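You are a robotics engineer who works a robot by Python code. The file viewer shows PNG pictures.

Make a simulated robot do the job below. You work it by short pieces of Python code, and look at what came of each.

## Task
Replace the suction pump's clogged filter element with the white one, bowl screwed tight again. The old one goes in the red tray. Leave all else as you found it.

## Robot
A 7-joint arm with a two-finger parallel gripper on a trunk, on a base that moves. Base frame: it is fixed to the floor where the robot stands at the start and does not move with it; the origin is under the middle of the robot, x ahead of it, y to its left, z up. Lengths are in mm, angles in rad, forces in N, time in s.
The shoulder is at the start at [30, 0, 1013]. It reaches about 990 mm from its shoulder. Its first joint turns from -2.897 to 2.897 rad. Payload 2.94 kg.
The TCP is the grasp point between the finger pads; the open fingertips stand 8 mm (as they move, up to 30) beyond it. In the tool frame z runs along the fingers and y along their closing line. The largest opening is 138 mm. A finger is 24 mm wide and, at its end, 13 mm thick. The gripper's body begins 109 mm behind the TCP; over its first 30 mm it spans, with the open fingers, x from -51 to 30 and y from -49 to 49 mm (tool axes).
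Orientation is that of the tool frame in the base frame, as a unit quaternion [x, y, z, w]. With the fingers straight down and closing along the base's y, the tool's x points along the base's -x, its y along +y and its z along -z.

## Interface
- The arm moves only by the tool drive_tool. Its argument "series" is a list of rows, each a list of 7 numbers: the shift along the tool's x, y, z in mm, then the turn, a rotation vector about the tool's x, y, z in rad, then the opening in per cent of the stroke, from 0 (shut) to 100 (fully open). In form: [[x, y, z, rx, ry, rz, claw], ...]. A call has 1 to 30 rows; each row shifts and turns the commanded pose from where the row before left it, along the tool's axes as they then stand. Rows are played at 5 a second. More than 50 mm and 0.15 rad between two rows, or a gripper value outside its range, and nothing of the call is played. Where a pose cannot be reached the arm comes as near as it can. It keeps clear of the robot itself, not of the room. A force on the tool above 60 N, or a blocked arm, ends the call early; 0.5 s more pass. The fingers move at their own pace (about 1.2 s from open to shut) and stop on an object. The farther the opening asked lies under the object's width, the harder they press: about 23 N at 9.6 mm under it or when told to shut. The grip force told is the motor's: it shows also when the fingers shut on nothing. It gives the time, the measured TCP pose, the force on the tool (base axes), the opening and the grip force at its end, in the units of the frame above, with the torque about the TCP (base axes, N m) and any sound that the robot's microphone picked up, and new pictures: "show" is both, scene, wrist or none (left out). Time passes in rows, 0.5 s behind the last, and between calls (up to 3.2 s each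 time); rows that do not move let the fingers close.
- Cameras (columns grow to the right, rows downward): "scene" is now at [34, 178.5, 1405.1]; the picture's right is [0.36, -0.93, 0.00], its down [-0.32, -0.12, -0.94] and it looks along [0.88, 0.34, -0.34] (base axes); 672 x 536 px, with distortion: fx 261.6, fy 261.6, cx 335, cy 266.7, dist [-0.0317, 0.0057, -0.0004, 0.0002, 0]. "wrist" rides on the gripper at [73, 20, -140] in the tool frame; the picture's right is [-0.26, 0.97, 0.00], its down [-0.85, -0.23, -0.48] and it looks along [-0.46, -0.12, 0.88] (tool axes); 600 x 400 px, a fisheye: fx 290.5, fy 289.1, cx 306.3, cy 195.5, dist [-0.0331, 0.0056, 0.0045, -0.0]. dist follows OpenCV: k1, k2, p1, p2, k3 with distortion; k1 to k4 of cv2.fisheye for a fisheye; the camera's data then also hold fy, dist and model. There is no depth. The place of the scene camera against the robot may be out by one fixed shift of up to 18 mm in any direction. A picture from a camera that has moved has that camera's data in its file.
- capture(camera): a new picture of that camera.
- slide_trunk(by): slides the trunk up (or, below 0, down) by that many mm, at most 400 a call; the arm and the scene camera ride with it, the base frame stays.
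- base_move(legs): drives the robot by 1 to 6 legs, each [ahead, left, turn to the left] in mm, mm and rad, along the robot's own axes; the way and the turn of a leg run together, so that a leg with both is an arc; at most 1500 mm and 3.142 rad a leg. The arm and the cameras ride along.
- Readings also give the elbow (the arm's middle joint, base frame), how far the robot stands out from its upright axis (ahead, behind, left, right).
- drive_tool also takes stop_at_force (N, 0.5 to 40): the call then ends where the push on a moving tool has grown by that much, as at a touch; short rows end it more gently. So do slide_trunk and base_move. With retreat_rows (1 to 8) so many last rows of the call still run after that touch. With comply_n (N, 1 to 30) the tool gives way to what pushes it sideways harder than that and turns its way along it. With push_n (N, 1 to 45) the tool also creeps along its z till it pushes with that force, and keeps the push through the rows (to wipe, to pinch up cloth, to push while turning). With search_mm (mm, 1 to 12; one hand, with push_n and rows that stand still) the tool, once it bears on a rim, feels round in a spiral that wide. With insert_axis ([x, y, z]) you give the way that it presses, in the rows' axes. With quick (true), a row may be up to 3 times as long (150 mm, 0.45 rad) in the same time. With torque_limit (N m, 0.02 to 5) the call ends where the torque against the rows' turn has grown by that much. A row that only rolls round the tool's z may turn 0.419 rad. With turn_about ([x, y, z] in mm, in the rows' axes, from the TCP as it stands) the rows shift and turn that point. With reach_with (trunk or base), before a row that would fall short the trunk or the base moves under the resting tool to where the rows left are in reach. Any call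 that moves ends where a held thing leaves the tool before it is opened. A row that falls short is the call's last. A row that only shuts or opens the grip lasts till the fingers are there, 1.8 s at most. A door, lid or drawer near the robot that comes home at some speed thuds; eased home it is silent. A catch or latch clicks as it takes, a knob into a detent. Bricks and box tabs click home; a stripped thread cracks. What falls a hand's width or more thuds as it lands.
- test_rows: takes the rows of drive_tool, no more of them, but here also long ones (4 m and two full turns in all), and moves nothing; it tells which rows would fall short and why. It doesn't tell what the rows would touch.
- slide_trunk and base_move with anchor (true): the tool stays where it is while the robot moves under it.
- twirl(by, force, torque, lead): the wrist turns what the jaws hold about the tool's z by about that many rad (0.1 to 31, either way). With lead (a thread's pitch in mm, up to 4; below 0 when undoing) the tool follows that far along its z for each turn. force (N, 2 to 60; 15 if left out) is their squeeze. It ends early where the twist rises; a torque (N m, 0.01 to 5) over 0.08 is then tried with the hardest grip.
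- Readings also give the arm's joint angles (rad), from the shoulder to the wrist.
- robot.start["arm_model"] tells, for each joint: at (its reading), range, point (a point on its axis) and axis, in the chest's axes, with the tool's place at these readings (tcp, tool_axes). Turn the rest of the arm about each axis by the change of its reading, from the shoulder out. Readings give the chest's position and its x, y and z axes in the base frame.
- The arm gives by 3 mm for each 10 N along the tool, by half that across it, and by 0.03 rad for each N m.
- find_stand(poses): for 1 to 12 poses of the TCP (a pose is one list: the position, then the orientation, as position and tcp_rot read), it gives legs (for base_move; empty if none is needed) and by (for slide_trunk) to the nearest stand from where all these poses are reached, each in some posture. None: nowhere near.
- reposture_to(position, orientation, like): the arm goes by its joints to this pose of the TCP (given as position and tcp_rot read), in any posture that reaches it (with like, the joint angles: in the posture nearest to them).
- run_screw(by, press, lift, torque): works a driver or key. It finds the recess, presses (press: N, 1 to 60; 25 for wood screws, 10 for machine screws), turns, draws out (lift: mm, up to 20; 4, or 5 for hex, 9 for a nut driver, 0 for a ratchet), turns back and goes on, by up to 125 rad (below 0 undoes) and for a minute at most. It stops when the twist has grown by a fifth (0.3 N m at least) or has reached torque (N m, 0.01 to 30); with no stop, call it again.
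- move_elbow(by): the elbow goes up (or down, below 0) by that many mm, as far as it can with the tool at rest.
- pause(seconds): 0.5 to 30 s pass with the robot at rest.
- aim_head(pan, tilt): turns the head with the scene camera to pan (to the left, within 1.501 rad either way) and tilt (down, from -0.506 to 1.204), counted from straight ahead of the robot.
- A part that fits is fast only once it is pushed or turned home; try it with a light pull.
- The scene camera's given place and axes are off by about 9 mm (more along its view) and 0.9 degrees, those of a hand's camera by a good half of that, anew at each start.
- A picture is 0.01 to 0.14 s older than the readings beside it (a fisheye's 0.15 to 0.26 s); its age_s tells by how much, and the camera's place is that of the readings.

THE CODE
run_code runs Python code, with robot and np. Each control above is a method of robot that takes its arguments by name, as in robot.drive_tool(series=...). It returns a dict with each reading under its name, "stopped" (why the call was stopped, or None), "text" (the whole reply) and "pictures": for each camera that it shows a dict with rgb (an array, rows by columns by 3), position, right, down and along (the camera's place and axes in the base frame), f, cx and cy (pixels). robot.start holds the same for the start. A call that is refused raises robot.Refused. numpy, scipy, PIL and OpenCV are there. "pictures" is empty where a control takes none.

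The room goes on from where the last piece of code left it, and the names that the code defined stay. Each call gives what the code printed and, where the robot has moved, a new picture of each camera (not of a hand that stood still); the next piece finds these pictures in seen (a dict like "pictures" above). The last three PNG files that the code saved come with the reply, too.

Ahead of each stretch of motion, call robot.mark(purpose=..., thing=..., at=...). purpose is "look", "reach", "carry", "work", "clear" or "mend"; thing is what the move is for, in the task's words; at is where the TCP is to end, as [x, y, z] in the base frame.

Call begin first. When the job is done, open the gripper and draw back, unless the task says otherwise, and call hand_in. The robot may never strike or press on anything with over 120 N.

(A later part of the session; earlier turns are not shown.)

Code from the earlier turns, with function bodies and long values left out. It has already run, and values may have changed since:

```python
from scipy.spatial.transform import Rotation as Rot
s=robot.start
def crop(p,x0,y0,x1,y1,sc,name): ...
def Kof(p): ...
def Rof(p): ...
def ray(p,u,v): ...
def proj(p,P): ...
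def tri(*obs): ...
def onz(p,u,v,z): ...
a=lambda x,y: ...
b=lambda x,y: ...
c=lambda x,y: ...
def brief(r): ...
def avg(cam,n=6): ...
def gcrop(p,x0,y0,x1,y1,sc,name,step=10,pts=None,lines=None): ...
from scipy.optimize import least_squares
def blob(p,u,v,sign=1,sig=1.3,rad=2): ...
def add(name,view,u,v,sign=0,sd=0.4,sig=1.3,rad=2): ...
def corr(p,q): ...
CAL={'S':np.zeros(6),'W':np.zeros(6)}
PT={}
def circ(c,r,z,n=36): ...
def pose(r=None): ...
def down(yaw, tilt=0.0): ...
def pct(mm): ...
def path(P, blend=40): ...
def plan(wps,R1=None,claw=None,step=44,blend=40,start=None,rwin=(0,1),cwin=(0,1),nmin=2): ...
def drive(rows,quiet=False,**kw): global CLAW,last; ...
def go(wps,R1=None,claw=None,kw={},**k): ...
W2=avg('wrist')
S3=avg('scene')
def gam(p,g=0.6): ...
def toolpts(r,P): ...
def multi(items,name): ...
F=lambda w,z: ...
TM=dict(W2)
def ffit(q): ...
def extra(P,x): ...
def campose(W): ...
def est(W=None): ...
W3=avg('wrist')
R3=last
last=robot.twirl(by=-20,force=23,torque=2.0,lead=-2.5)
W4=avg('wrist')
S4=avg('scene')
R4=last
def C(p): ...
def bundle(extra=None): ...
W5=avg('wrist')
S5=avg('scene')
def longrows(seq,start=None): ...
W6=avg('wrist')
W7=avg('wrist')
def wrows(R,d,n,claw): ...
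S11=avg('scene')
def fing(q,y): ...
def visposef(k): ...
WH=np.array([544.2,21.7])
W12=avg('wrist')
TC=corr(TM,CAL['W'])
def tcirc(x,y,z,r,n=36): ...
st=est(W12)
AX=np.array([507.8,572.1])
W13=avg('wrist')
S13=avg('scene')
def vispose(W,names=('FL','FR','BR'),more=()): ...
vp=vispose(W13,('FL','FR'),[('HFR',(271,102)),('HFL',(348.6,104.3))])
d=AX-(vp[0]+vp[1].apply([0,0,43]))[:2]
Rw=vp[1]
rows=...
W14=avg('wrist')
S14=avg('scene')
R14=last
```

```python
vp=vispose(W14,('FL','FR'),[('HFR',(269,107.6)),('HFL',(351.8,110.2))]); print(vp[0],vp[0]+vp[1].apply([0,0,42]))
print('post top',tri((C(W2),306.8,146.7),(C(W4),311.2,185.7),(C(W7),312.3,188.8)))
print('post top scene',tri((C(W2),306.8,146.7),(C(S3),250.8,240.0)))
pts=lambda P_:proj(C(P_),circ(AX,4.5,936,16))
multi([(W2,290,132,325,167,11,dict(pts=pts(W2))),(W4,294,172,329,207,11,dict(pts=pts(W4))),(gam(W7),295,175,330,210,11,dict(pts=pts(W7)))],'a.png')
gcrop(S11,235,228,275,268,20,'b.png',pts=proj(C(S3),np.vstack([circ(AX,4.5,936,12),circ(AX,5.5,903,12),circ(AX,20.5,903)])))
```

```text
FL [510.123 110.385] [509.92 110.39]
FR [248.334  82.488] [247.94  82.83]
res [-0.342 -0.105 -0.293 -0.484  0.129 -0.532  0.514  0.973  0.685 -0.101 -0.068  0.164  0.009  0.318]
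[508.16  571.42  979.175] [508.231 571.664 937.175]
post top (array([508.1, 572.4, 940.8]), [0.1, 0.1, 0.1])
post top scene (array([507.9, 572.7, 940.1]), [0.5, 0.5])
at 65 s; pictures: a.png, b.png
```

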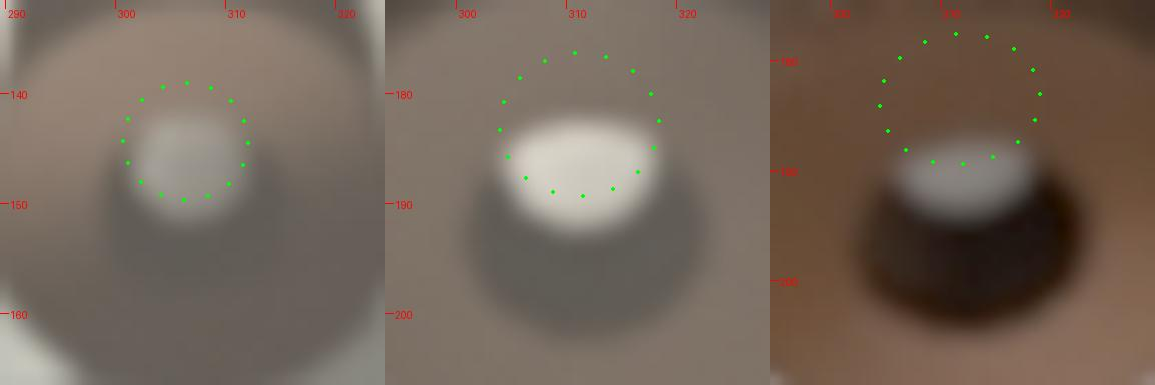

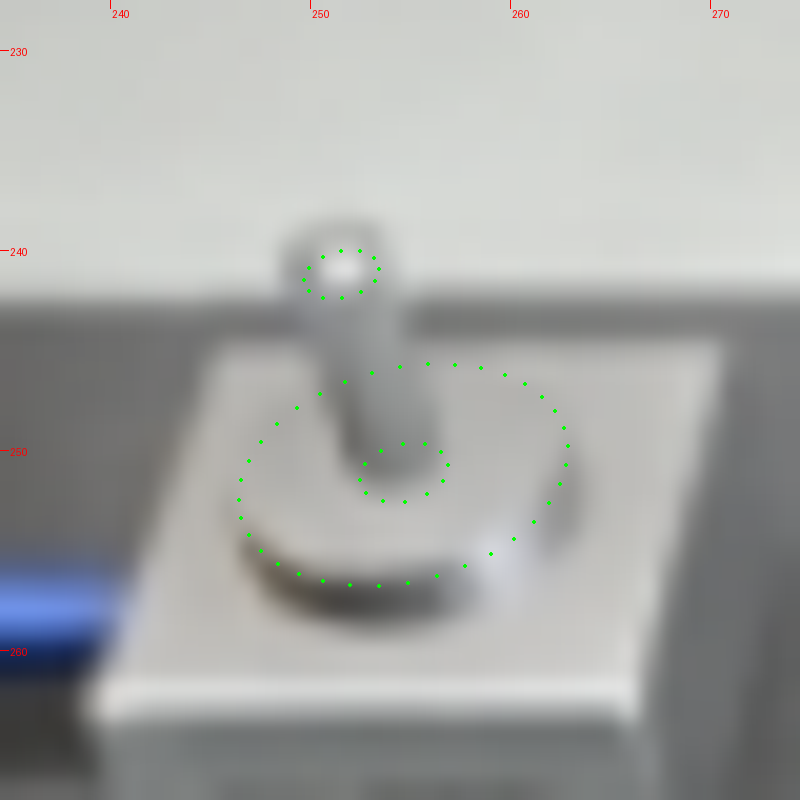

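```python
Rw=vp[1]
robot.mark(purpose='work',thing="white filter element (slide onto the post)",at=[508.1,572.6,946])
rows=wrows(Rw,[0,1.1,0],1,0)+wrows(Rw,[0,0,-1.5],2,0)+wrows(Rw,[0,0,-4],6,0)+wrows(Rw,[0,0,-1.5],9,0)
drive(rows,stop_at_force=7)
W15=avg('wrist');S15=avg('scene');R15=last; print(est(W15)[0])
gcrop(W15,255,95,365,235,7,'a.png',pts=proj(TC,tcirc(0,0,-3,6)))
gcrop(S15,220,200,280,275,12,'b.png')
```

```text
{'stopped': "stopped in row 18: the force on the tool changed by as much as was asked; the commanded pose now lies on the row's line, as far along as the tool got", 'clock': 69.2, 'position': [507.3, 573.7, 943.4], 'tcp_rot': [-0.296, 0.955, 0.0, 0.001], 'ft_force': [0.2, 0.8, -0.1], 'wrist_torque': [0.0, 0.0, -0.02], 'opening': 30.0, 'grasp_force': 23.1, 'joint angles': [-0.374, 0.649, 0.431, 1.257, -0.267, 1.288, 0.487], 'elbow': [339.7, 270.5, 1281.1], "joints allow a turn about the tool's z of": [2.793, -3.84], 'trunk travel left (down, up)': [-233.0, 220.0], 'robot x, y, heading': [127.9, 99.9, 0.292], 'chest position': [128.4, 101.2, 1012.8], 'head pan, tilt': [0.0, 0.798], 'stopped in row 18': "the force on the tool changed by as much as was asked; the commanded pose now lies on the row's line, as far along as the tool got"}
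[507.483 573.315 944.163]
at 69 s; pictures: scene, wrist, a.png, b.png
```

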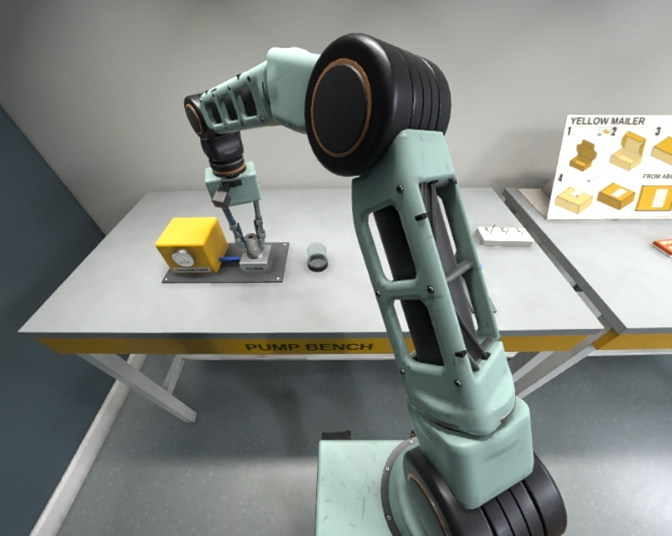

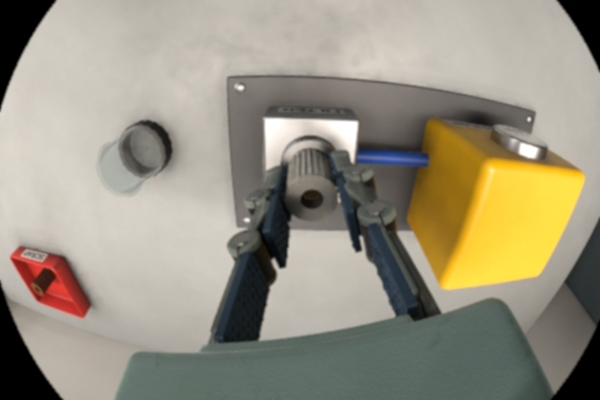

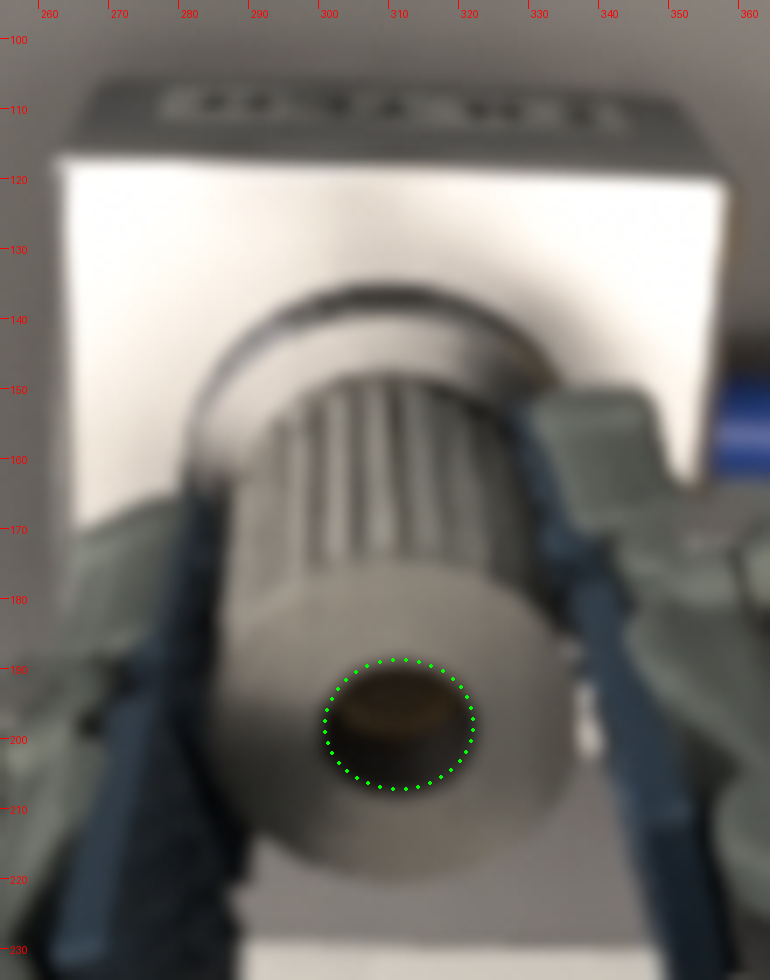

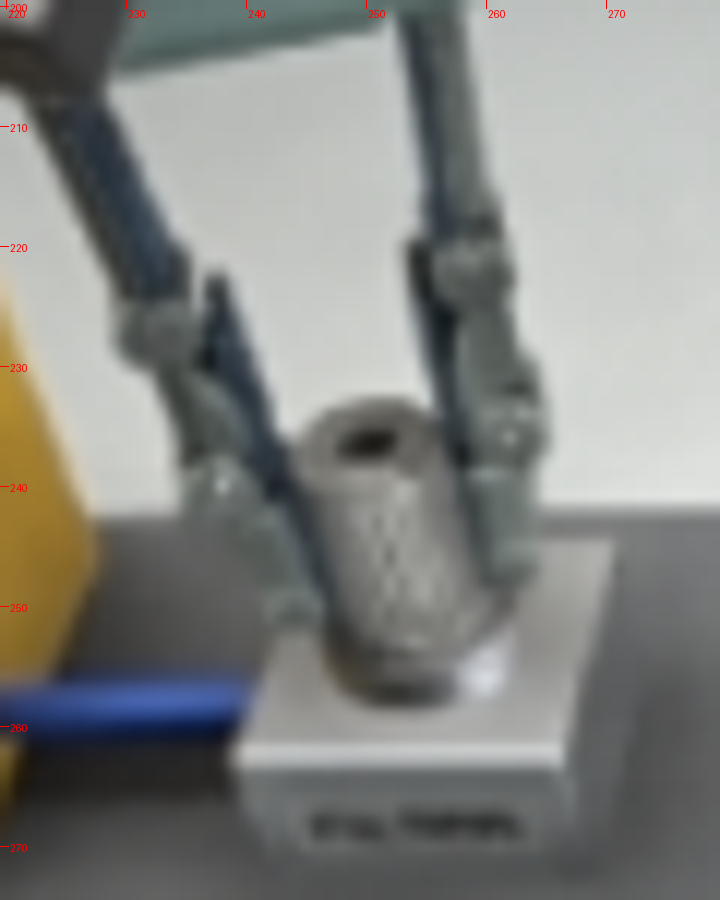

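```python
print('old',blob(S5,250,236.5,-1),'new',blob(S15,250,236.5,-1),blob(S5,284.3,244.3,1),blob(S15,284.3,244.3,1))
vp=vispose(W15,('FL','FR'),[('HFR',(262.5,117)),('HFL',(358.7,120.2))]); print(vp[0],vp[0]+vp[1].apply([0,0,42]))
st=(vp[0],vp[1])
robot.mark(purpose='clear',thing="white filter element",at=[*AX,1000])
drive([[0,0,0,0,0,0,pct(48)]],quiet=True)
W16=avg('wrist')
BW=np.array([555.6,424.7])
robot.mark(purpose='reach',thing="filter bowl",at=[*BW,897])
rows=plan([[*st[0][:2],1020],[*BW,1005],[*BW,950]],down(1.75),pct(74),step=32,blend=[32,40],start=st,rwin=(0.03,0.97),cwin=(0,0.6))
print(len(rows),robot.test_rows(series=rows)['text'])
drive(rows)
W17=avg('wrist');S17=avg('scene');R17=last; print(est(W17)[0])
MB=lambda c:np.vstack([circ(c,26,848),circ(c,25.5,903),circ(c,21.5,848)])
multi([(W6,255,115,365,250,5.5,dict(pts=proj(C(W5),MB(BW)))),(W17,255,95,365,230,5.5,dict(pts=proj(C(W17),MB(BW))))],'a.png')
multi([(S5,230,220,280,275,11),(S17,230,220,280,275,11)],'b.png')
print(blob(S17,250,236.5,-1),blob(S17,284.3,244.3,1))
```

```text
old (np.float64(250.17), np.float64(236.35)) new (np.float64(250.44), np.float64(236.35)) (np.float64(284.17), np.float64(244.54)) (np.float64(284.26), np.float64(244.16))
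FL [527.546 119.147] [528.49 118.86]
FR [239.025  87.391] [240.17  87.36]
res [-0.788  0.225 -1.202 -0.473  0.633 -0.622  0.45   0.933 -0.473  0.171  0.197 -0.054 -1.25   0.251]
[508.016 572.422 944.87 ] [508.128 572.492 902.87 ]
12 every row is in reach
{'stopped': None, 'clock': 72.6, 'position': [553.5, 423.4, 947.7], 'tcp_rot': [0.767, -0.642, -0.002, 0.001], 'ft_force': [-0.1, 0.0, -1.0], 'wrist_torque': [0.0, 0.04, 0.0], 'opening': 74.5, 'grasp_force': 0.0, 'joint angles': [0.084, 0.466, 0.625, 1.585, -0.284, 1.185, -0.857], 'elbow': [334.2, 169.5, 1320.3], "joints allow a turn about the tool's z of": [4.189, -2.793], 'trunk travel left (down, up)': [-233.0, 220.0], 'robot x, y, heading': [127.9, 99.9, 0.292], 'chest position': [128.4, 101.1, 1012.8], 'head pan, tilt': [0.0, 0.798]}
[552.999 423.476 948.745]
(np.float64(249.98), np.float64(236.6)) (np.float64(284.21), np.float64(244.18))
at 73 s; pictures: scene, wrist, a.png, b.png
```

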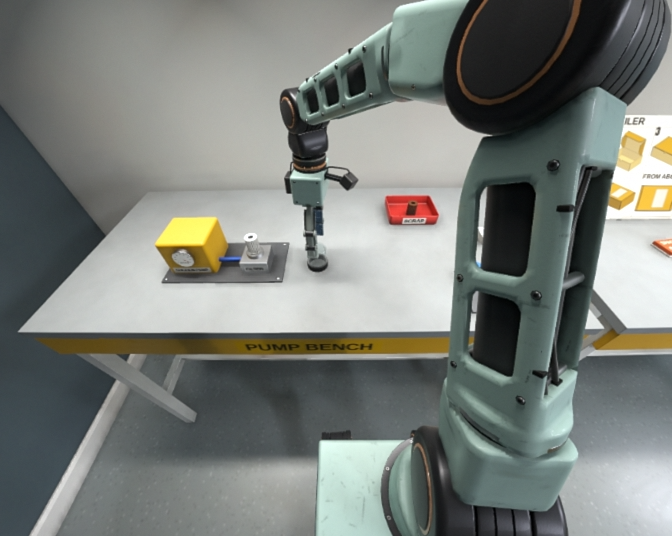

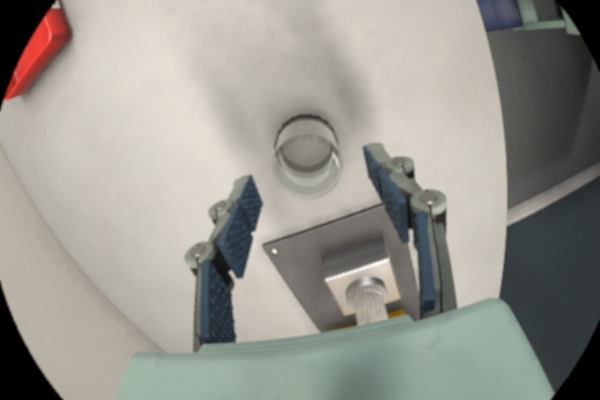

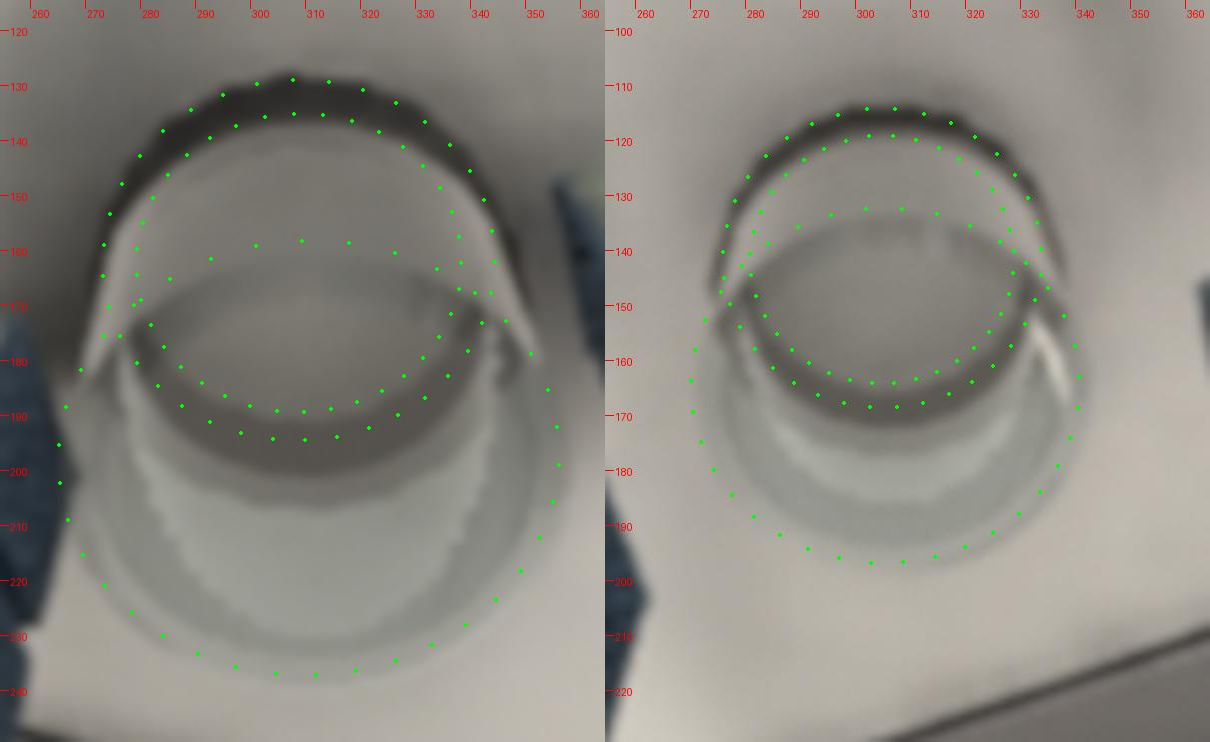

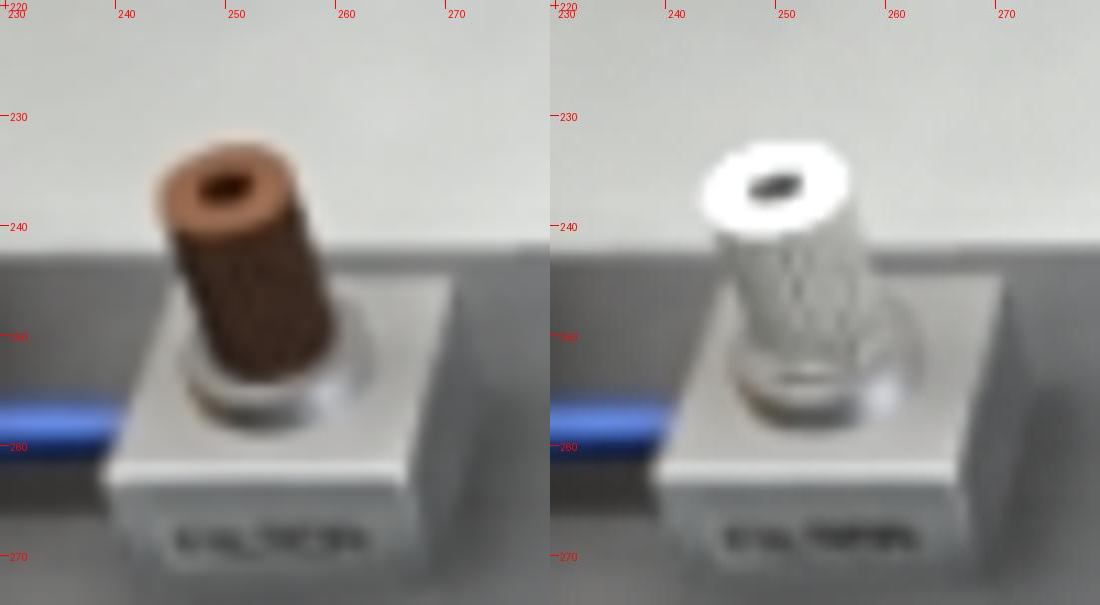

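```python
st=(np.array([552.7,423.5,949.0]),est(W17)[1]); BW=np.array([555.2,424.6])
robot.mark(purpose='reach',thing="filter bowl",at=[*BW,897])
rows=plan([[*BW,935],[*BW,897]],down(1.75),pct(62),step=22,start=st)+[[0,0,0,0,0,0,0]]
drive(rows)
W18=avg('wrist');R18=last; print(est(W18)[0])
ref=proj(TC,np.vstack([tcirc(0,0,49,26.5),tcirc(0,0,-8,25)]))
multi([(W5,255,115,365,250,5.5,dict(pts=ref)),(W18,255,115,365,250,5.5,dict(pts=ref))],'a.png')
```

```text
{'stopped': None, 'clock': 74.6, 'position': [556.5, 426.1, 897.4], 'tcp_rot': [0.767, -0.642, 0.001, 0.002], 'ft_force': [0.1, 1.3, -0.1], 'wrist_torque': [0.01, -0.02, 0.02], 'opening': 50.7, 'grasp_force': 22.6, 'joint angles': [0.056, 0.531, 0.593, 1.642, -0.33, 1.072, -0.822], 'elbow': [355.3, 173.3, 1309.4], "joints allow a turn about the tool's z of": [4.189, -2.618], 'trunk travel left (down, up)': [-233.0, 220.0], 'robot x, y, heading': [127.9, 99.9, 0.292], 'chest position': [128.4, 101.2, 1012.8], 'head pan, tilt': [0.0, 0.798]}
[556.876 426.25  897.528]
at 75 s; pictures: scene, wrist, a.png
```

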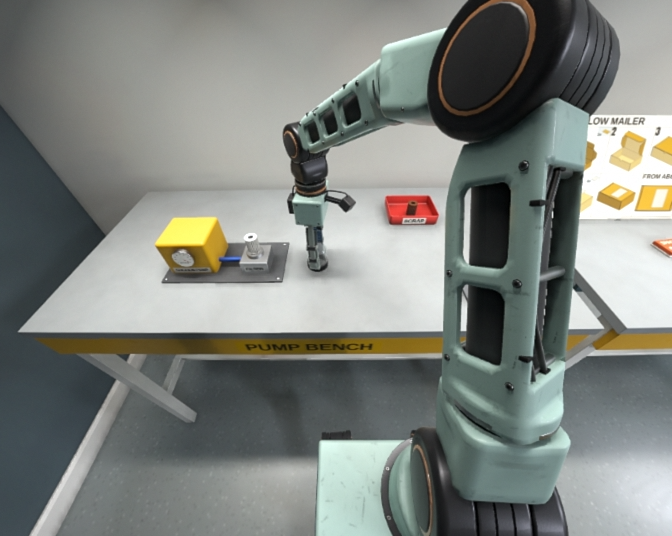

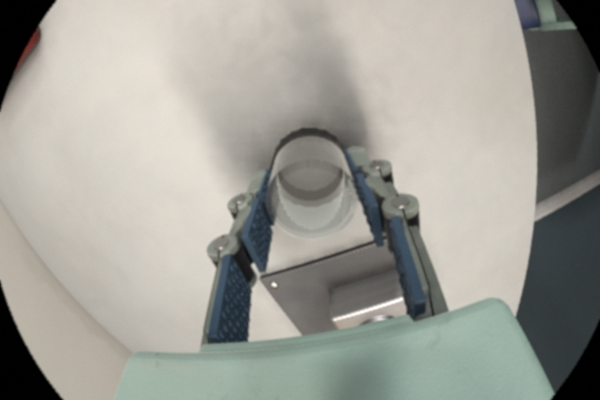

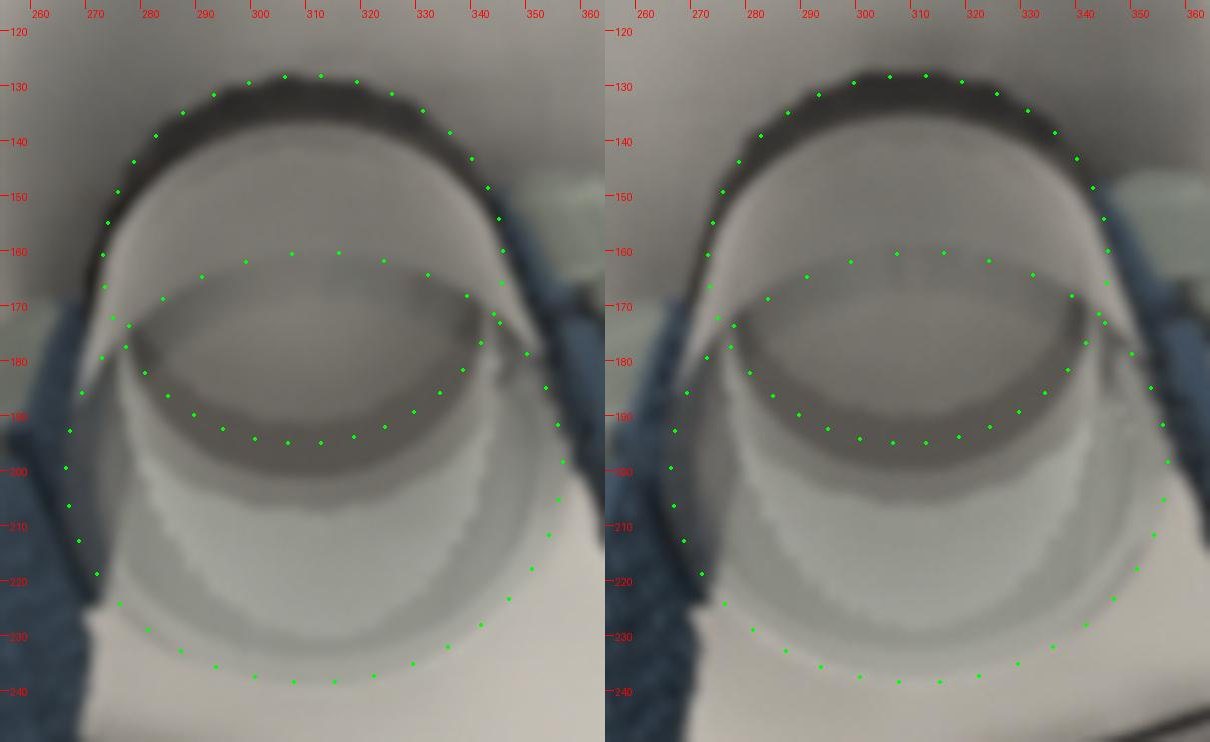

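```python
st=est(W18); AX=np.array([508.1,572.5]); Rb=down(3.45)
rows=plan([[*st[0][:2],1020],[*AX,1048],[*AX,966]],Rb,0,step=26,blend=[70,30],start=st,rwin=(0.03,0.8))
print(len(rows),robot.test_rows(series=rows)['text'])
robot.mark(purpose='carry',thing="filter bowl",at=[*AX,948])
drive(rows)
W19=avg('wrist');S19=avg('scene');R19=last; print(est(W19)[0])
gcrop(W19,230,70,400,260,5.5,'a.png',pts=np.vstack([ref,proj(C(W19),[PT[k] for k in('HFL','HFR','HBL','HBR','old')])]))
print(proj(C(W19),[PT[k] for k in('FL','FR','BR')]))
gcrop(S19,220,200,280,275,12,'b.png')
```

```text
19 every row is in reach
{'stopped': None, 'clock': 78.7, 'position': [506.5, 570.8, 966.2], 'tcp_rot': [0.988, 0.153, -0.002, -0.001], 'ft_force': [-0.6, -0.6, -1.2], 'wrist_torque': [-0.02, -0.02, 0.01], 'opening': 50.7, 'grasp_force': 22.4, 'joint angles': [-0.117, 0.775, 0.951, 1.215, -0.607, 1.438, -2.162], 'elbow': [389.1, 243.9, 1254.1], "joints allow a turn about the tool's z of": [5.585, -1.047], 'trunk travel left (down, up)': [-233.0, 220.0], 'robot x, y, heading': [127.9, 99.9, 0.292], 'chest position': [127.9, 101.8, 1013.7], 'head pan, tilt': [0.0, 0.798]}
[506.829 571.59  966.046]
[[139.846 227.069]
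 [378.122 169.198]
 [350.55   39.154]]
at 79 s; pictures: scene, wrist, a.png, b.png
```

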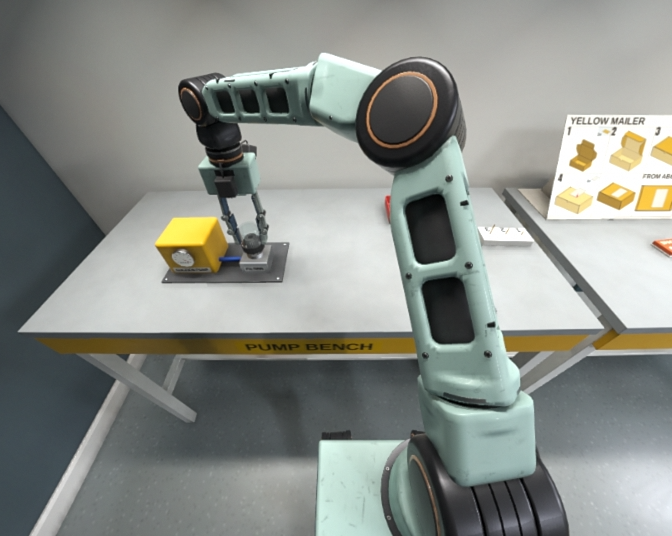

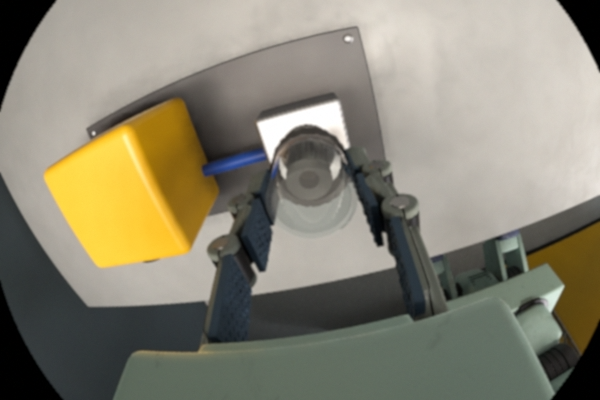

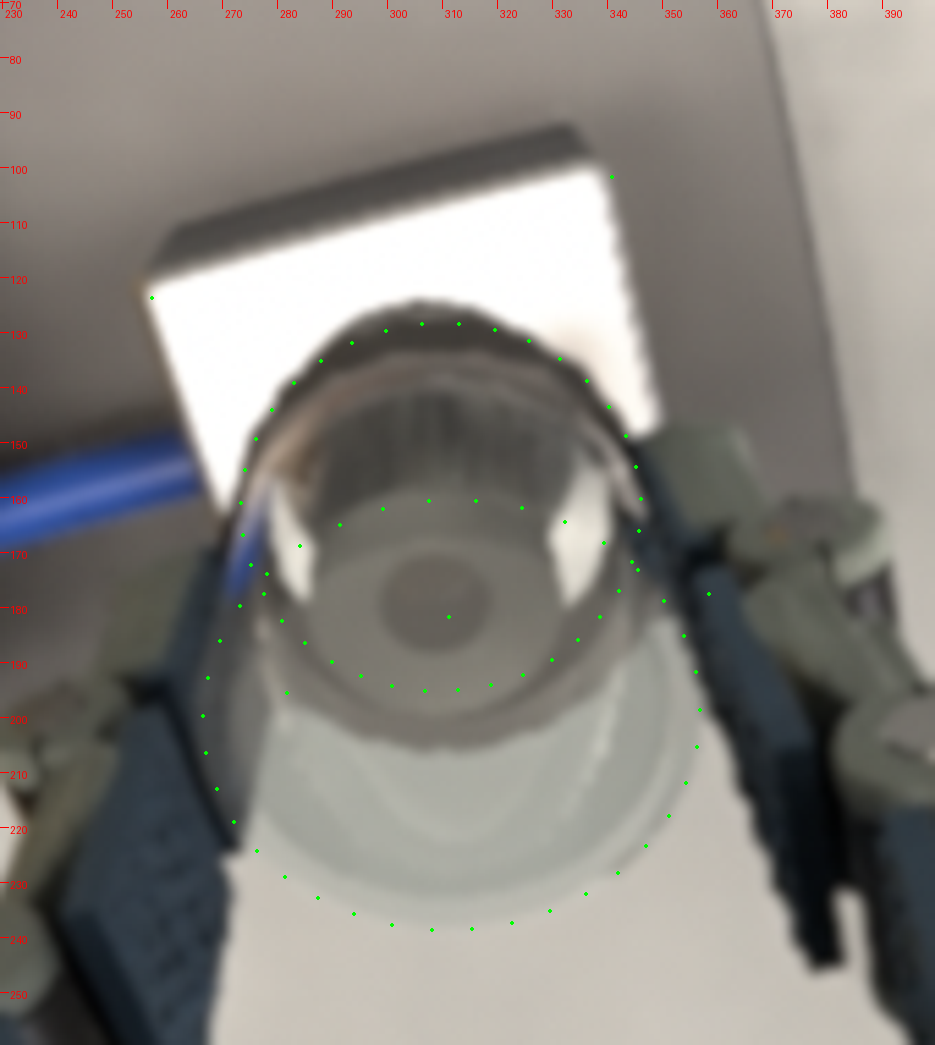

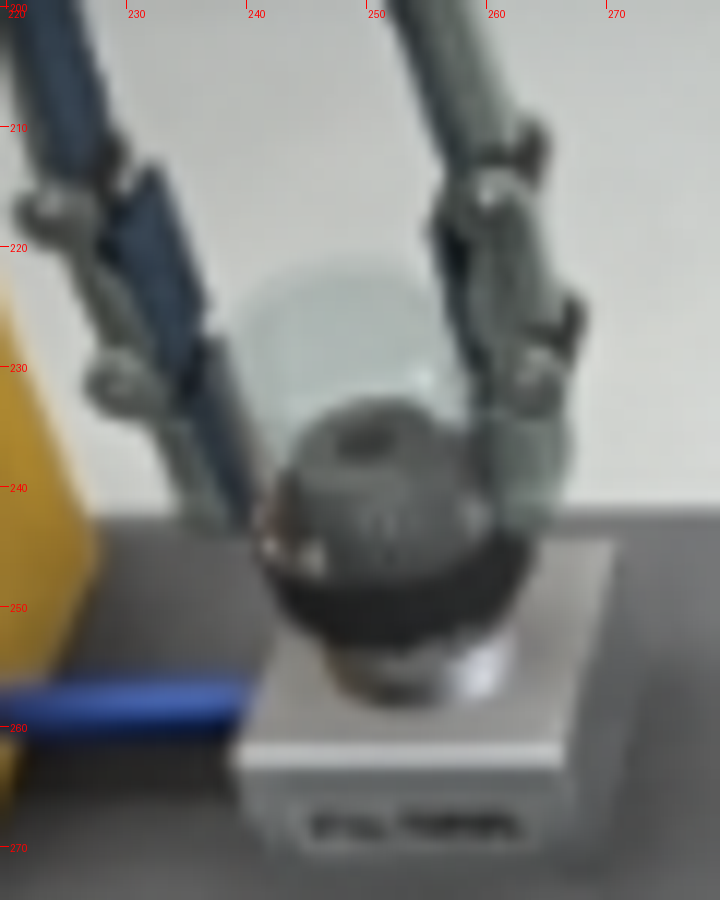

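```python
vp=vispose(W19,('BR',),[('HBL',(255.5,121.7)),('HBR',(339,99.3)),('old',(308.8,179.3))]); b_=vp[0]+vp[1].apply([0.7,0,49]); print(vp[0],b_,(vp[1].inv()*Rb).as_rotvec())
d=AX-b_[:2]; print(d); Rw=vp[1]
assert np.linalg.norm(d)<5
robot.mark(purpose='carry',thing="filter bowl",at=[*AX,948])
rows=wrows(Rw,[*(d*.6),-3],1,0)+wrows(Rw,[*(d*.4),-4],1,0)+wrows(Rw,[0,0,-3],1,0)+wrows(Rw,[0,0,-1.5],11,0)
drive(rows,stop_at_force=4)
W20=avg('wrist');S20=avg('scene');R20=last; print(est(W20)[0])
gcrop(W20,230,70,400,260,5.5,'a.png',pts=np.vstack([ref,proj(C(W20),[PT[k] for k in('HFL','HFR','HBL','HBR','old')])]))
multi([(S4,230,215,280,275,11),(S20,230,215,280,275,11)],'b.png')
```

```text
BR [350.55   39.154] [347.43  38.28]
res [ 3.095 -1.745 -0.593  0.765 -1.598  1.69   0.185 -0.237  1.818  2.332 -0.887 -0.628  1.238  1.187]
[506.104 570.937 967.117] [506.41  571.057 918.113] [-0.     0.008 -0.004]
[1.69  1.443]
{'stopped': "stopped in row 10: the force on the tool changed by as much as was asked; the commanded pose now lies on the row's line, as far along as the tool got", 'clock': 81.2, 'position': [509.7, 573.9, 950.0], 'tcp_rot': [0.988, 0.153, -0.002, -0.001], 'ft_force': [0.6, 0.3, 0.9], 'wrist_torque': [-0.02, -0.02, -0.02], 'opening': 50.7, 'grasp_force': 22.5, 'joint angles': [-0.119, 0.792, 0.939, 1.232, -0.618, 1.408, -2.159], 'elbow': [395.9, 245.1, 1251.7], "joints allow a turn about the tool's z of": [5.76, -1.047], 'trunk travel left (down, up)': [-233.0, 221.0], 'robot x, y, heading': [127.9, 99.9, 0.292], 'chest position': [127.7, 101.7, 1013.7], 'head pan, tilt': [0.0, 0.798], 'stopped in row 10': "the force on the tool changed by as much as was asked; the commanded pose now lies on the row's line, as far along as the tool got"}
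[509.385 574.03  949.988]
at 81 s; pictures: scene, wrist, a.png, b.png
```

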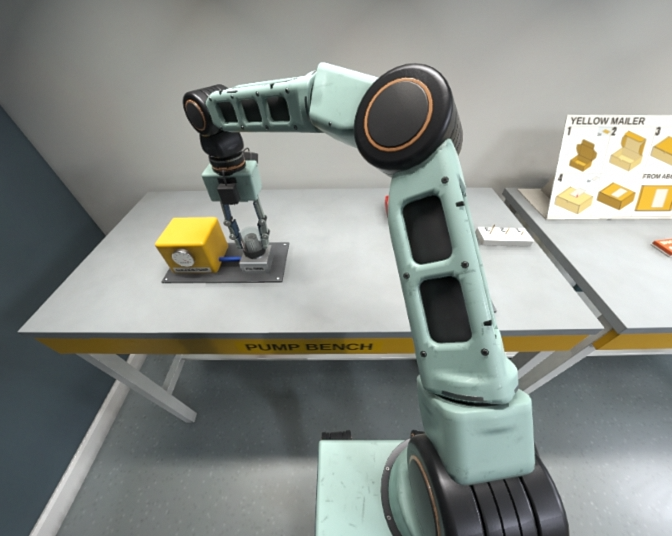

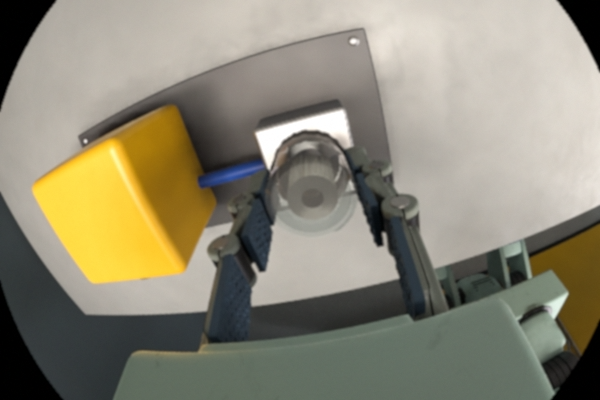

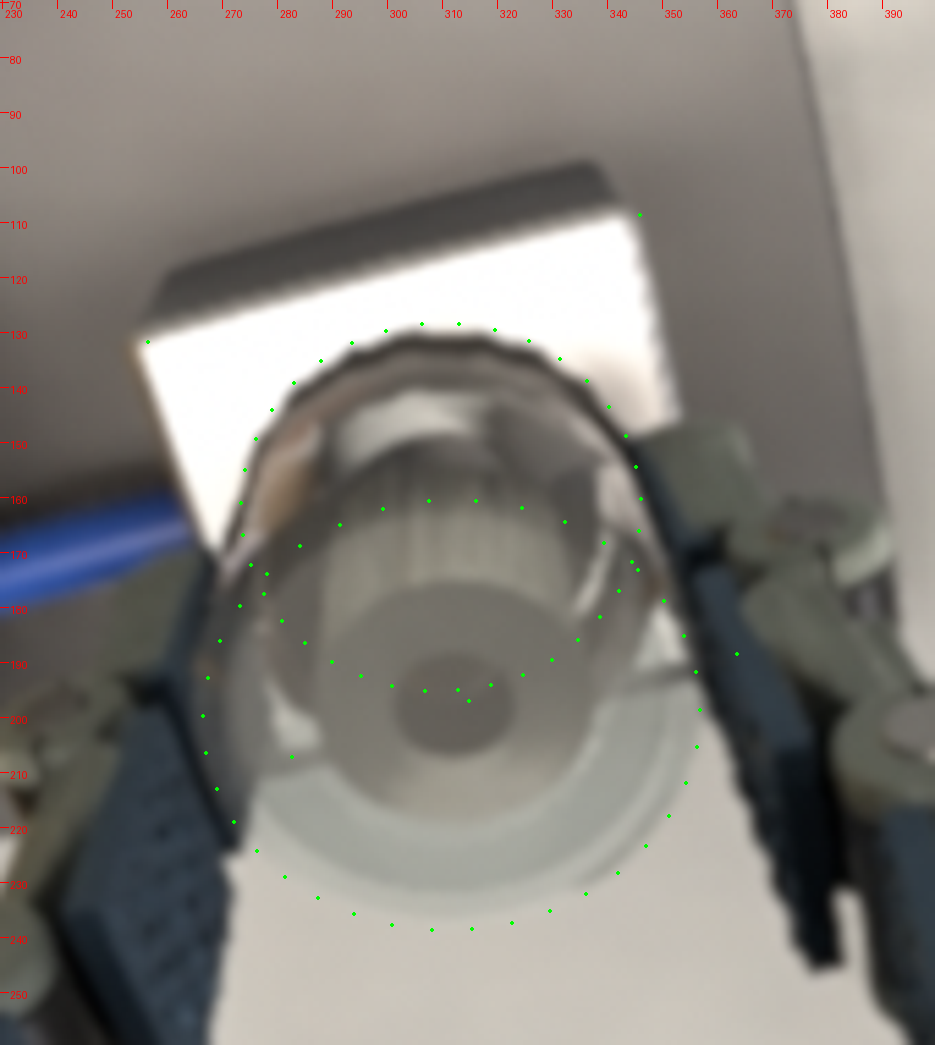

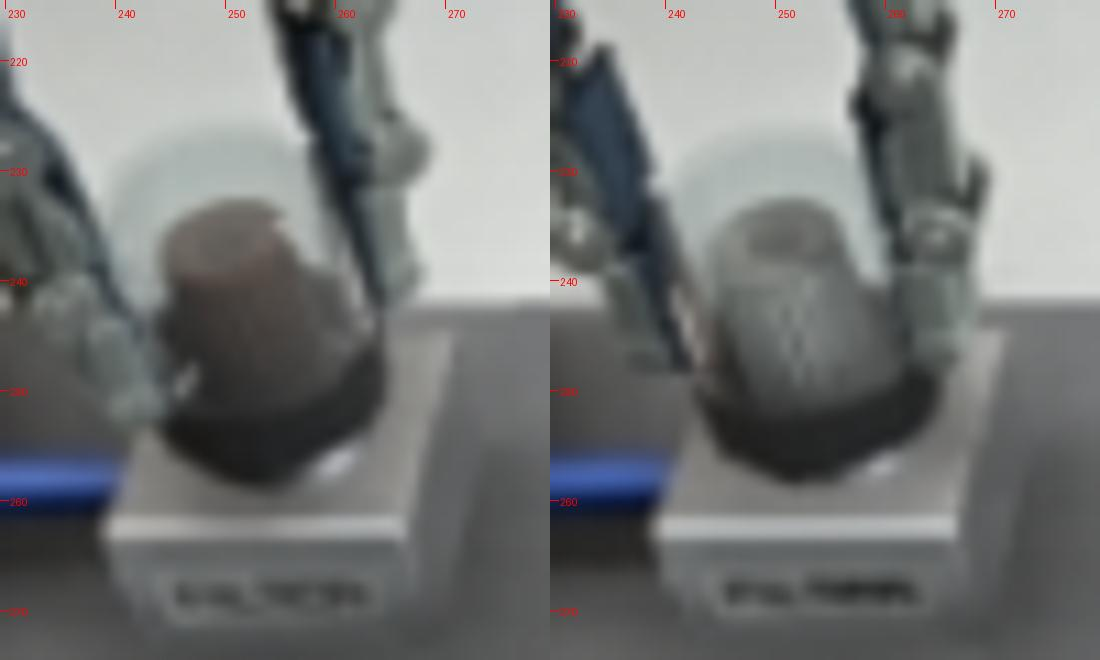

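```python
vp=vispose(W20,('BR','FL')[:1],[('HBL',(253.8,131.3)),('HBR',(344.3,107.7))]); print(vp[0],(vp[1].inv()*Rb).as_rotvec())
print('axis in tool',vp[1].inv().apply(np.r_[AX,903]-vp[0]),vp[1].inv().apply(np.r_[AX,949]-vp[0]))
def stretch(p,lo,hi):
    q=dict(p); q['rgb']=np.clip((p['rgb'].astype(float)-lo)/(hi-lo)*255,0,255).astype(np.uint8); return q
multi([(stretch(W18,50,200),255,115,365,250,5.5),(stretch(W20,50,200),255,115,365,250,5.5)],'a.png')
for nm,P_ in(('W3',W3),('W4',W4),('W5',W5),('W18',W18),('W19',W19),('W20',W20)):
    g=P_['rgb'].astype(float).mean(2)[:,304:317].mean(1); dg=np.abs(np.gradient(g)); sg=np.gradient(g)
    pk=[(round(float(i+.5*(dg[i-1]-dg[i+1])/(dg[i-1]-2*dg[i]+dg[i+1])),1),round(float(sg[i]),1)) for i in range(120,245) if dg[i]>dg[i-1] and dg[i]>=dg[i+1] and dg[i]>1.0]
    print(nm,pk)
```

```text
BR [355.757  41.17 ] [352.76  40.77]
res [ 2.532 -0.763  1.225  0.161 -2.634  0.617  2.003  0.631  0.283 -0.014  1.348  1.095]
[508.713 572.607 950.018] [-0.     0.005 -0.003]
axis in tool [-0.38  -0.06  47.021] [-0.612 -0.082  1.021]
W3 [(127.8, -68.3), (134.5, 16.2), (140.4, 31.7), (144.3, -2.4), (148.9, -45.8), (155.7, 3.2), (167.6, 5.5), (176.2, 4.5), (190.1, -2.4), (222.2, 12.1), (233.5, 15.5), (238.2, 6.1)]
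W4 [(123.9, -3.2), (128.9, -59.6), (134.8, 7.0), (141.3, 33.3), (145.4, -39.3), (160.7, 4.6), (169.5, 12.6), (183.1, 24.8), (191.5, -23.4), (201.9, 6.3), (214.1, 15.8), (221.5, -1.4), (234.1, 4.9), (239.1, 5.1), (242.0, -1.3)]
W5 [(122.9, -2.8), (128.7, -22.4), (136.9, 18.1), (141.7, 3.8), (160.8, -2.2), (168.8, 1.8), (177.8, -1.3), (181.9, -1.3), (191.0, -6.3), (201.4, 9.8), (207.3, 9.5), (230.1, -4.2), (234.2, 5.1), (239.0, 5.1)]
W18 [(119.9, -3.2), (127.6, -19.9), (135.7, 17.9), (140.5, 2.4), (159.0, -2.8), (167.6, 2.2), (181.3, -1.2), (190.0, -7.1), (200.1, 8.7), (206.4, 9.6), (216.1, 1.0), (222.2, 1.4), (228.6, -3.8), (232.8, 4.6), (237.7, 4.3)]
W19 [(124.7, -49.8), (133.4, 13.0), (138.0, 2.6), (141.1, -8.3), (152.3, 2.5), (158.7, 5.4), (167.3, 3.9), (170.8, -5.2), (178.9, -1.3), (187.7, 7.7), (198.9, -5.4), (206.0, 17.0), (217.9, 1.1), (222.4, -2.2), (228.3, -1.6), (232.7, 5.4), (237.9, 4.1)]
W20 [(130.1, -64.5), (134.0, 15.1), (137.2, -5.3), (140.9, 27.8), (144.5, 3.1), (148.5, -26.1), (152.7, -3.1), (162.7, 8.5), (167.9, 1.7), (171.6, 1.7), (175.3, -10.3), (188.7, -4.3), (206.8, 14.5), (218.7, 4.3), (223.3, -1.7), (231.8, 6.6), (236.3, 4.7)]
at 81 s; pictures: a.png
```

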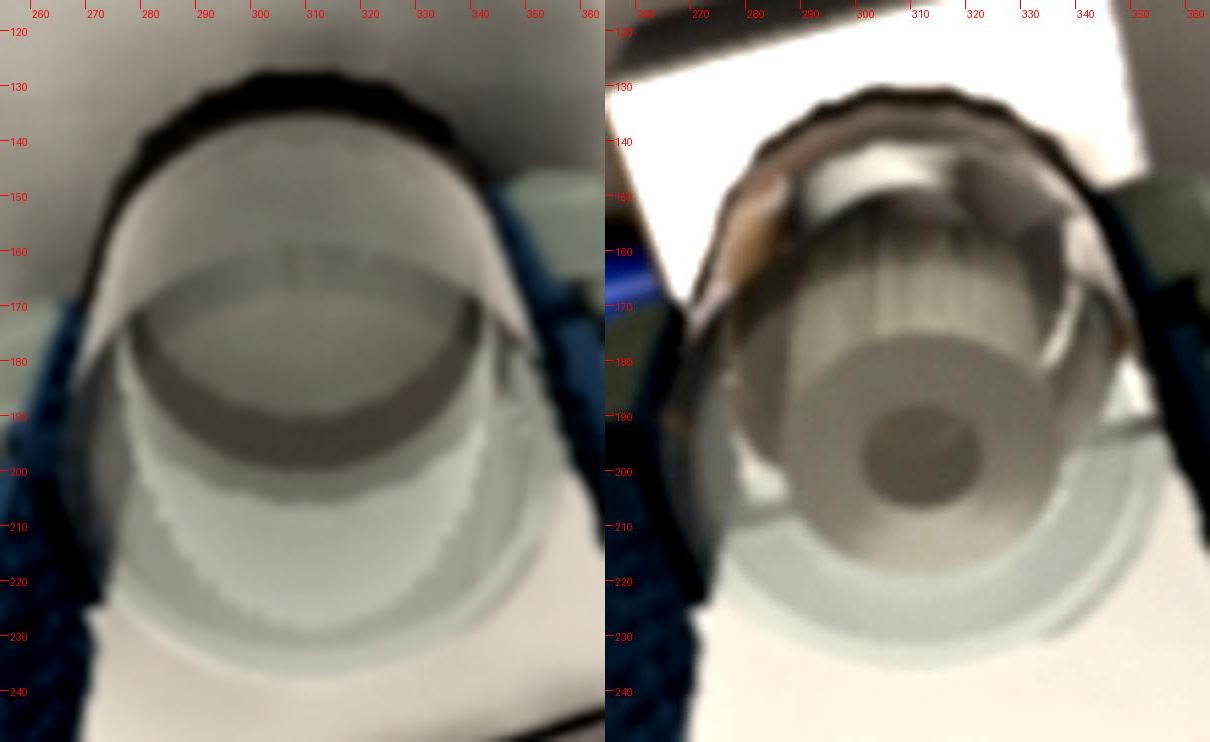

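```python
def vext(cx,cz,tilt,r,h):
    # circle at height h above bowl bottom centre (cx,0,cz), tool frame; tilt>0: top toward +x
    t=np.linspace(0,2*np.pi,361); R=Rot.from_euler('y',-tilt)
    P_=R.apply(np.c_[r*np.cos(t),r*np.sin(t),np.full(361,-h)])+[cx,0,cz]
    v=proj(TC,P_)[:,1]; return v.min(),v.max(),proj(TC,P_[::10])
o_=least_squares(lambda x:np.array(vext(0.7,49,0,x[0],x[1])[:2])-[159.0,237.7],[25,57]); rt,ht=o_.x; print('top',o_.x)
o_=least_squares(lambda x:np.array(vext(0.7,49,0,x[0],x[1])[:2])-[140.5,200.1],[21,12]); ri,hi=o_.x; print('collar inner top',o_.x)
o_=least_squares(lambda x:np.array(vext(0.7,49,0,x[0],x[1])[:2])-[135.7,206.4],[21,12]); ro,ho=o_.x; print('collar outer top',o_.x)
o_=least_squares(lambda x:np.array(vext(0.7,49,0,x[0],0)[:1])-[127.6],[26]); rb=o_.x[0]; print('collar bottom',o_.x)
o_=least_squares(lambda x:np.array(vext(0.7,49,0,x[0],0)[1:2])-[190.0],[22]); print('collar inner bottom',o_.x)
f=lambda x:np.r_[np.array(vext(*x,rt,ht)[:2])-[152.7,236.3],vext(*x,ri,hi)[0]-140.9,vext(*x,rb,0)[0]-130.1,(x[1]-49)/2]
o_=least_squares(f,[0,49,0.05]); print(o_.x,o_.fun); x=o_.x
gcrop(stretch(W20,40,220),255,115,365,250,7,'a.png',pts=np.vstack([vext(*x,rt,ht)[2],vext(*x,ri,hi)[2],vext(*x,rb,0)[2]]))
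AM=s['arm_model']
def fk(r_):
    q=np.array(r_['joint angles'])-AM['at']; p=np.array(AM['tcp']); R=Rot.identity()
    for i in range(6,-1,-1):
        Ri=Rot.from_rotvec(np.array(AM['axis'][i])*q[i]); p=Ri.apply(p-AM['point'][i])+AM['point'][i]; R=Ri*R
    A=np.array(r_['chest axes']).T; return A@p+r_['chest position'],A@R.apply(AM['tool_axes'][2])
for r_ in(R3,R4,R14,R15,R19,R20): print(fk(r_),r_['position'])
print(blob(S20,250,236.3,-1),blob(S19,250,236.3,-1),blob(S20,277.8,278.2,1),blob(S19,277.8,278.2,1))
```

```text
top [25.066 56.87 ]
collar inner top [22.115 16.563]
collar outer top [26.038 18.727]
collar bottom [26.309]
collar inner bottom [22.688]
[-1.667 48.729  0.092] [ 0.039 -0.126  0.098 -0.03  -0.136]
(array([508.939, 572.747, 942.193]), array([-0.004,  0.006, -1.   ])) [508.5, 573.2, 942.9]
(array([507.942, 573.114, 951.733]), array([ 0.01,  0.  , -1.  ])) [508.0, 574.5, 951.6]
(array([507.632, 572.39 , 978.492]), array([ 0.001,  0.006, -1.   ])) [508.0, 572.0, 977.6]
(array([507.452, 573.021, 943.741]), array([ 0.002,  0.002, -1.   ])) [507.3, 573.7, 943.4]
(array([506.349, 572.462, 966.36 ]), array([-0.005,  0.002, -1.   ])) [506.5, 570.8, 966.2]
(array([508.877, 573.54 , 950.629]), array([-0.003,  0.   , -1.   ])) [509.7, 573.9, 950.0]
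(np.float64(251.76), np.float64(234.19)) (np.float64(249.58), np.float64(235.7)) (np.float64(277.55), np.float64(277.99)) (np.float64(277.56), np.float64(277.99))
at 81 s; pictures: a.png
```

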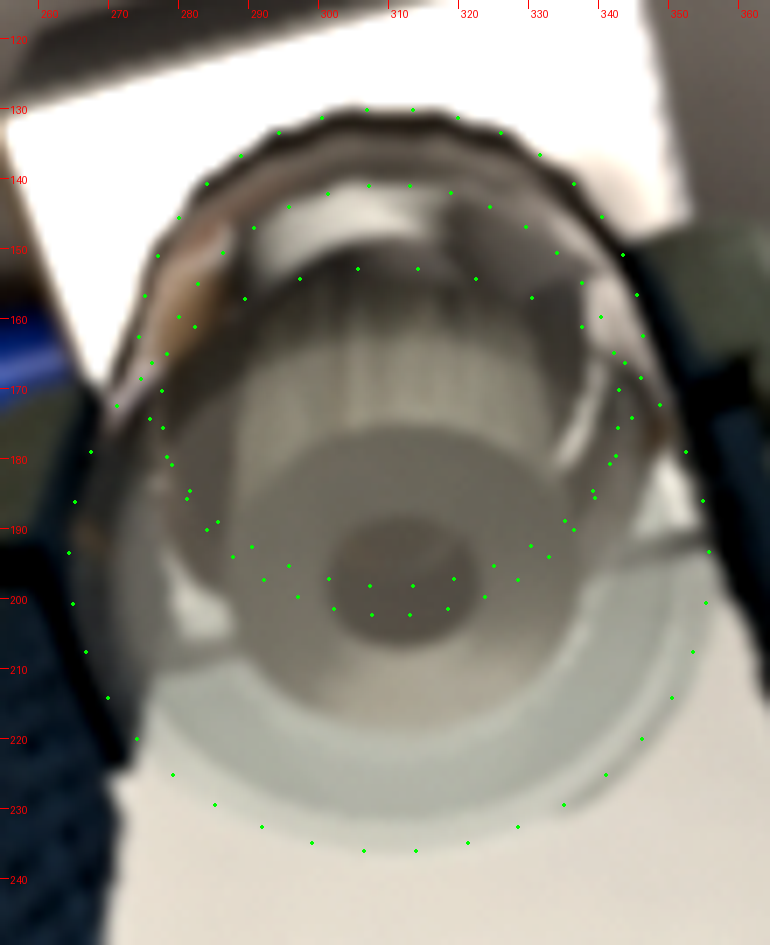

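```python
robot.mark(purpose='work',thing="filter bowl (square it on the neck)",at=[*AX,949])
drive([[-1.2,0,0.2,0,0,0,0],[-1.1,0,0.2,0,0,0,0]])
W21=avg('wrist');S21=avg('scene');R21=last; print(est(W21)[0],fk(last))
def edges(P_):
    g=P_['rgb'].astype(float).mean(2)[:,304:317].mean(1); dg=np.abs(np.gradient(g)); sg=np.gradient(g)
    print([(round(float(i+.5*(dg[i-1]-dg[i+1])/(dg[i-1]-2*dg[i]+dg[i+1])),1),round(float(sg[i]),1)) for i in range(120,245) if dg[i]>dg[i-1] and dg[i]>=dg[i+1] and dg[i]>1.0])
edges(W21); x=[0.7,49,0]
gcrop(stretch(W21,40,220),255,115,365,250,7,'a.png',pts=np.vstack([vext(*x,rt,ht)[2],vext(*x,rb,0)[2]]))
multi([(S20,230,215,280,275,11),(S21,230,215,280,275,11)],'b.png')
```

```text
{'stopped': None, 'clock': 82.0, 'position': [507.3, 573.4, 948.5], 'tcp_rot': [0.988, 0.153, 0.0, -0.002], 'ft_force': [0.5, 2.1, 0.3], 'wrist_torque': [0.07, -0.06, -0.01], 'opening': 50.7, 'grasp_force': 22.6, 'joint angles': [-0.113, 0.785, 0.941, 1.248, -0.616, 1.396, -2.155], 'elbow': [393.8, 241.6, 1253.1], "joints allow a turn about the tool's z of": [5.76, -1.047], 'trunk travel left (down, up)': [-233.0, 221.0], 'robot x, y, heading': [127.9, 100.0, 0.292], 'chest position': [127.7, 102.0, 1013.7], 'head pan, tilt': [0.0, 0.798]}
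[507.177 572.743 949.631] (array([507.118, 573.238, 949.841]), array([-0.001,  0.004, -1.   ]))
[(130.0, -62.2), (134.0, 14.2), (137.2, -5.0), (140.9, 29.7), (148.2, -30.3), (153.0, -3.1), (162.7, 7.9), (168.0, 1.6), (171.1, 1.8), (174.9, -9.2), (188.2, -4.3), (196.2, -1.2), (206.4, 13.0), (218.5, 4.8), (223.5, -1.5), (231.8, 6.3), (236.2, 4.4)]
at 82 s; pictures: scene, wrist, a.png, b.png
```

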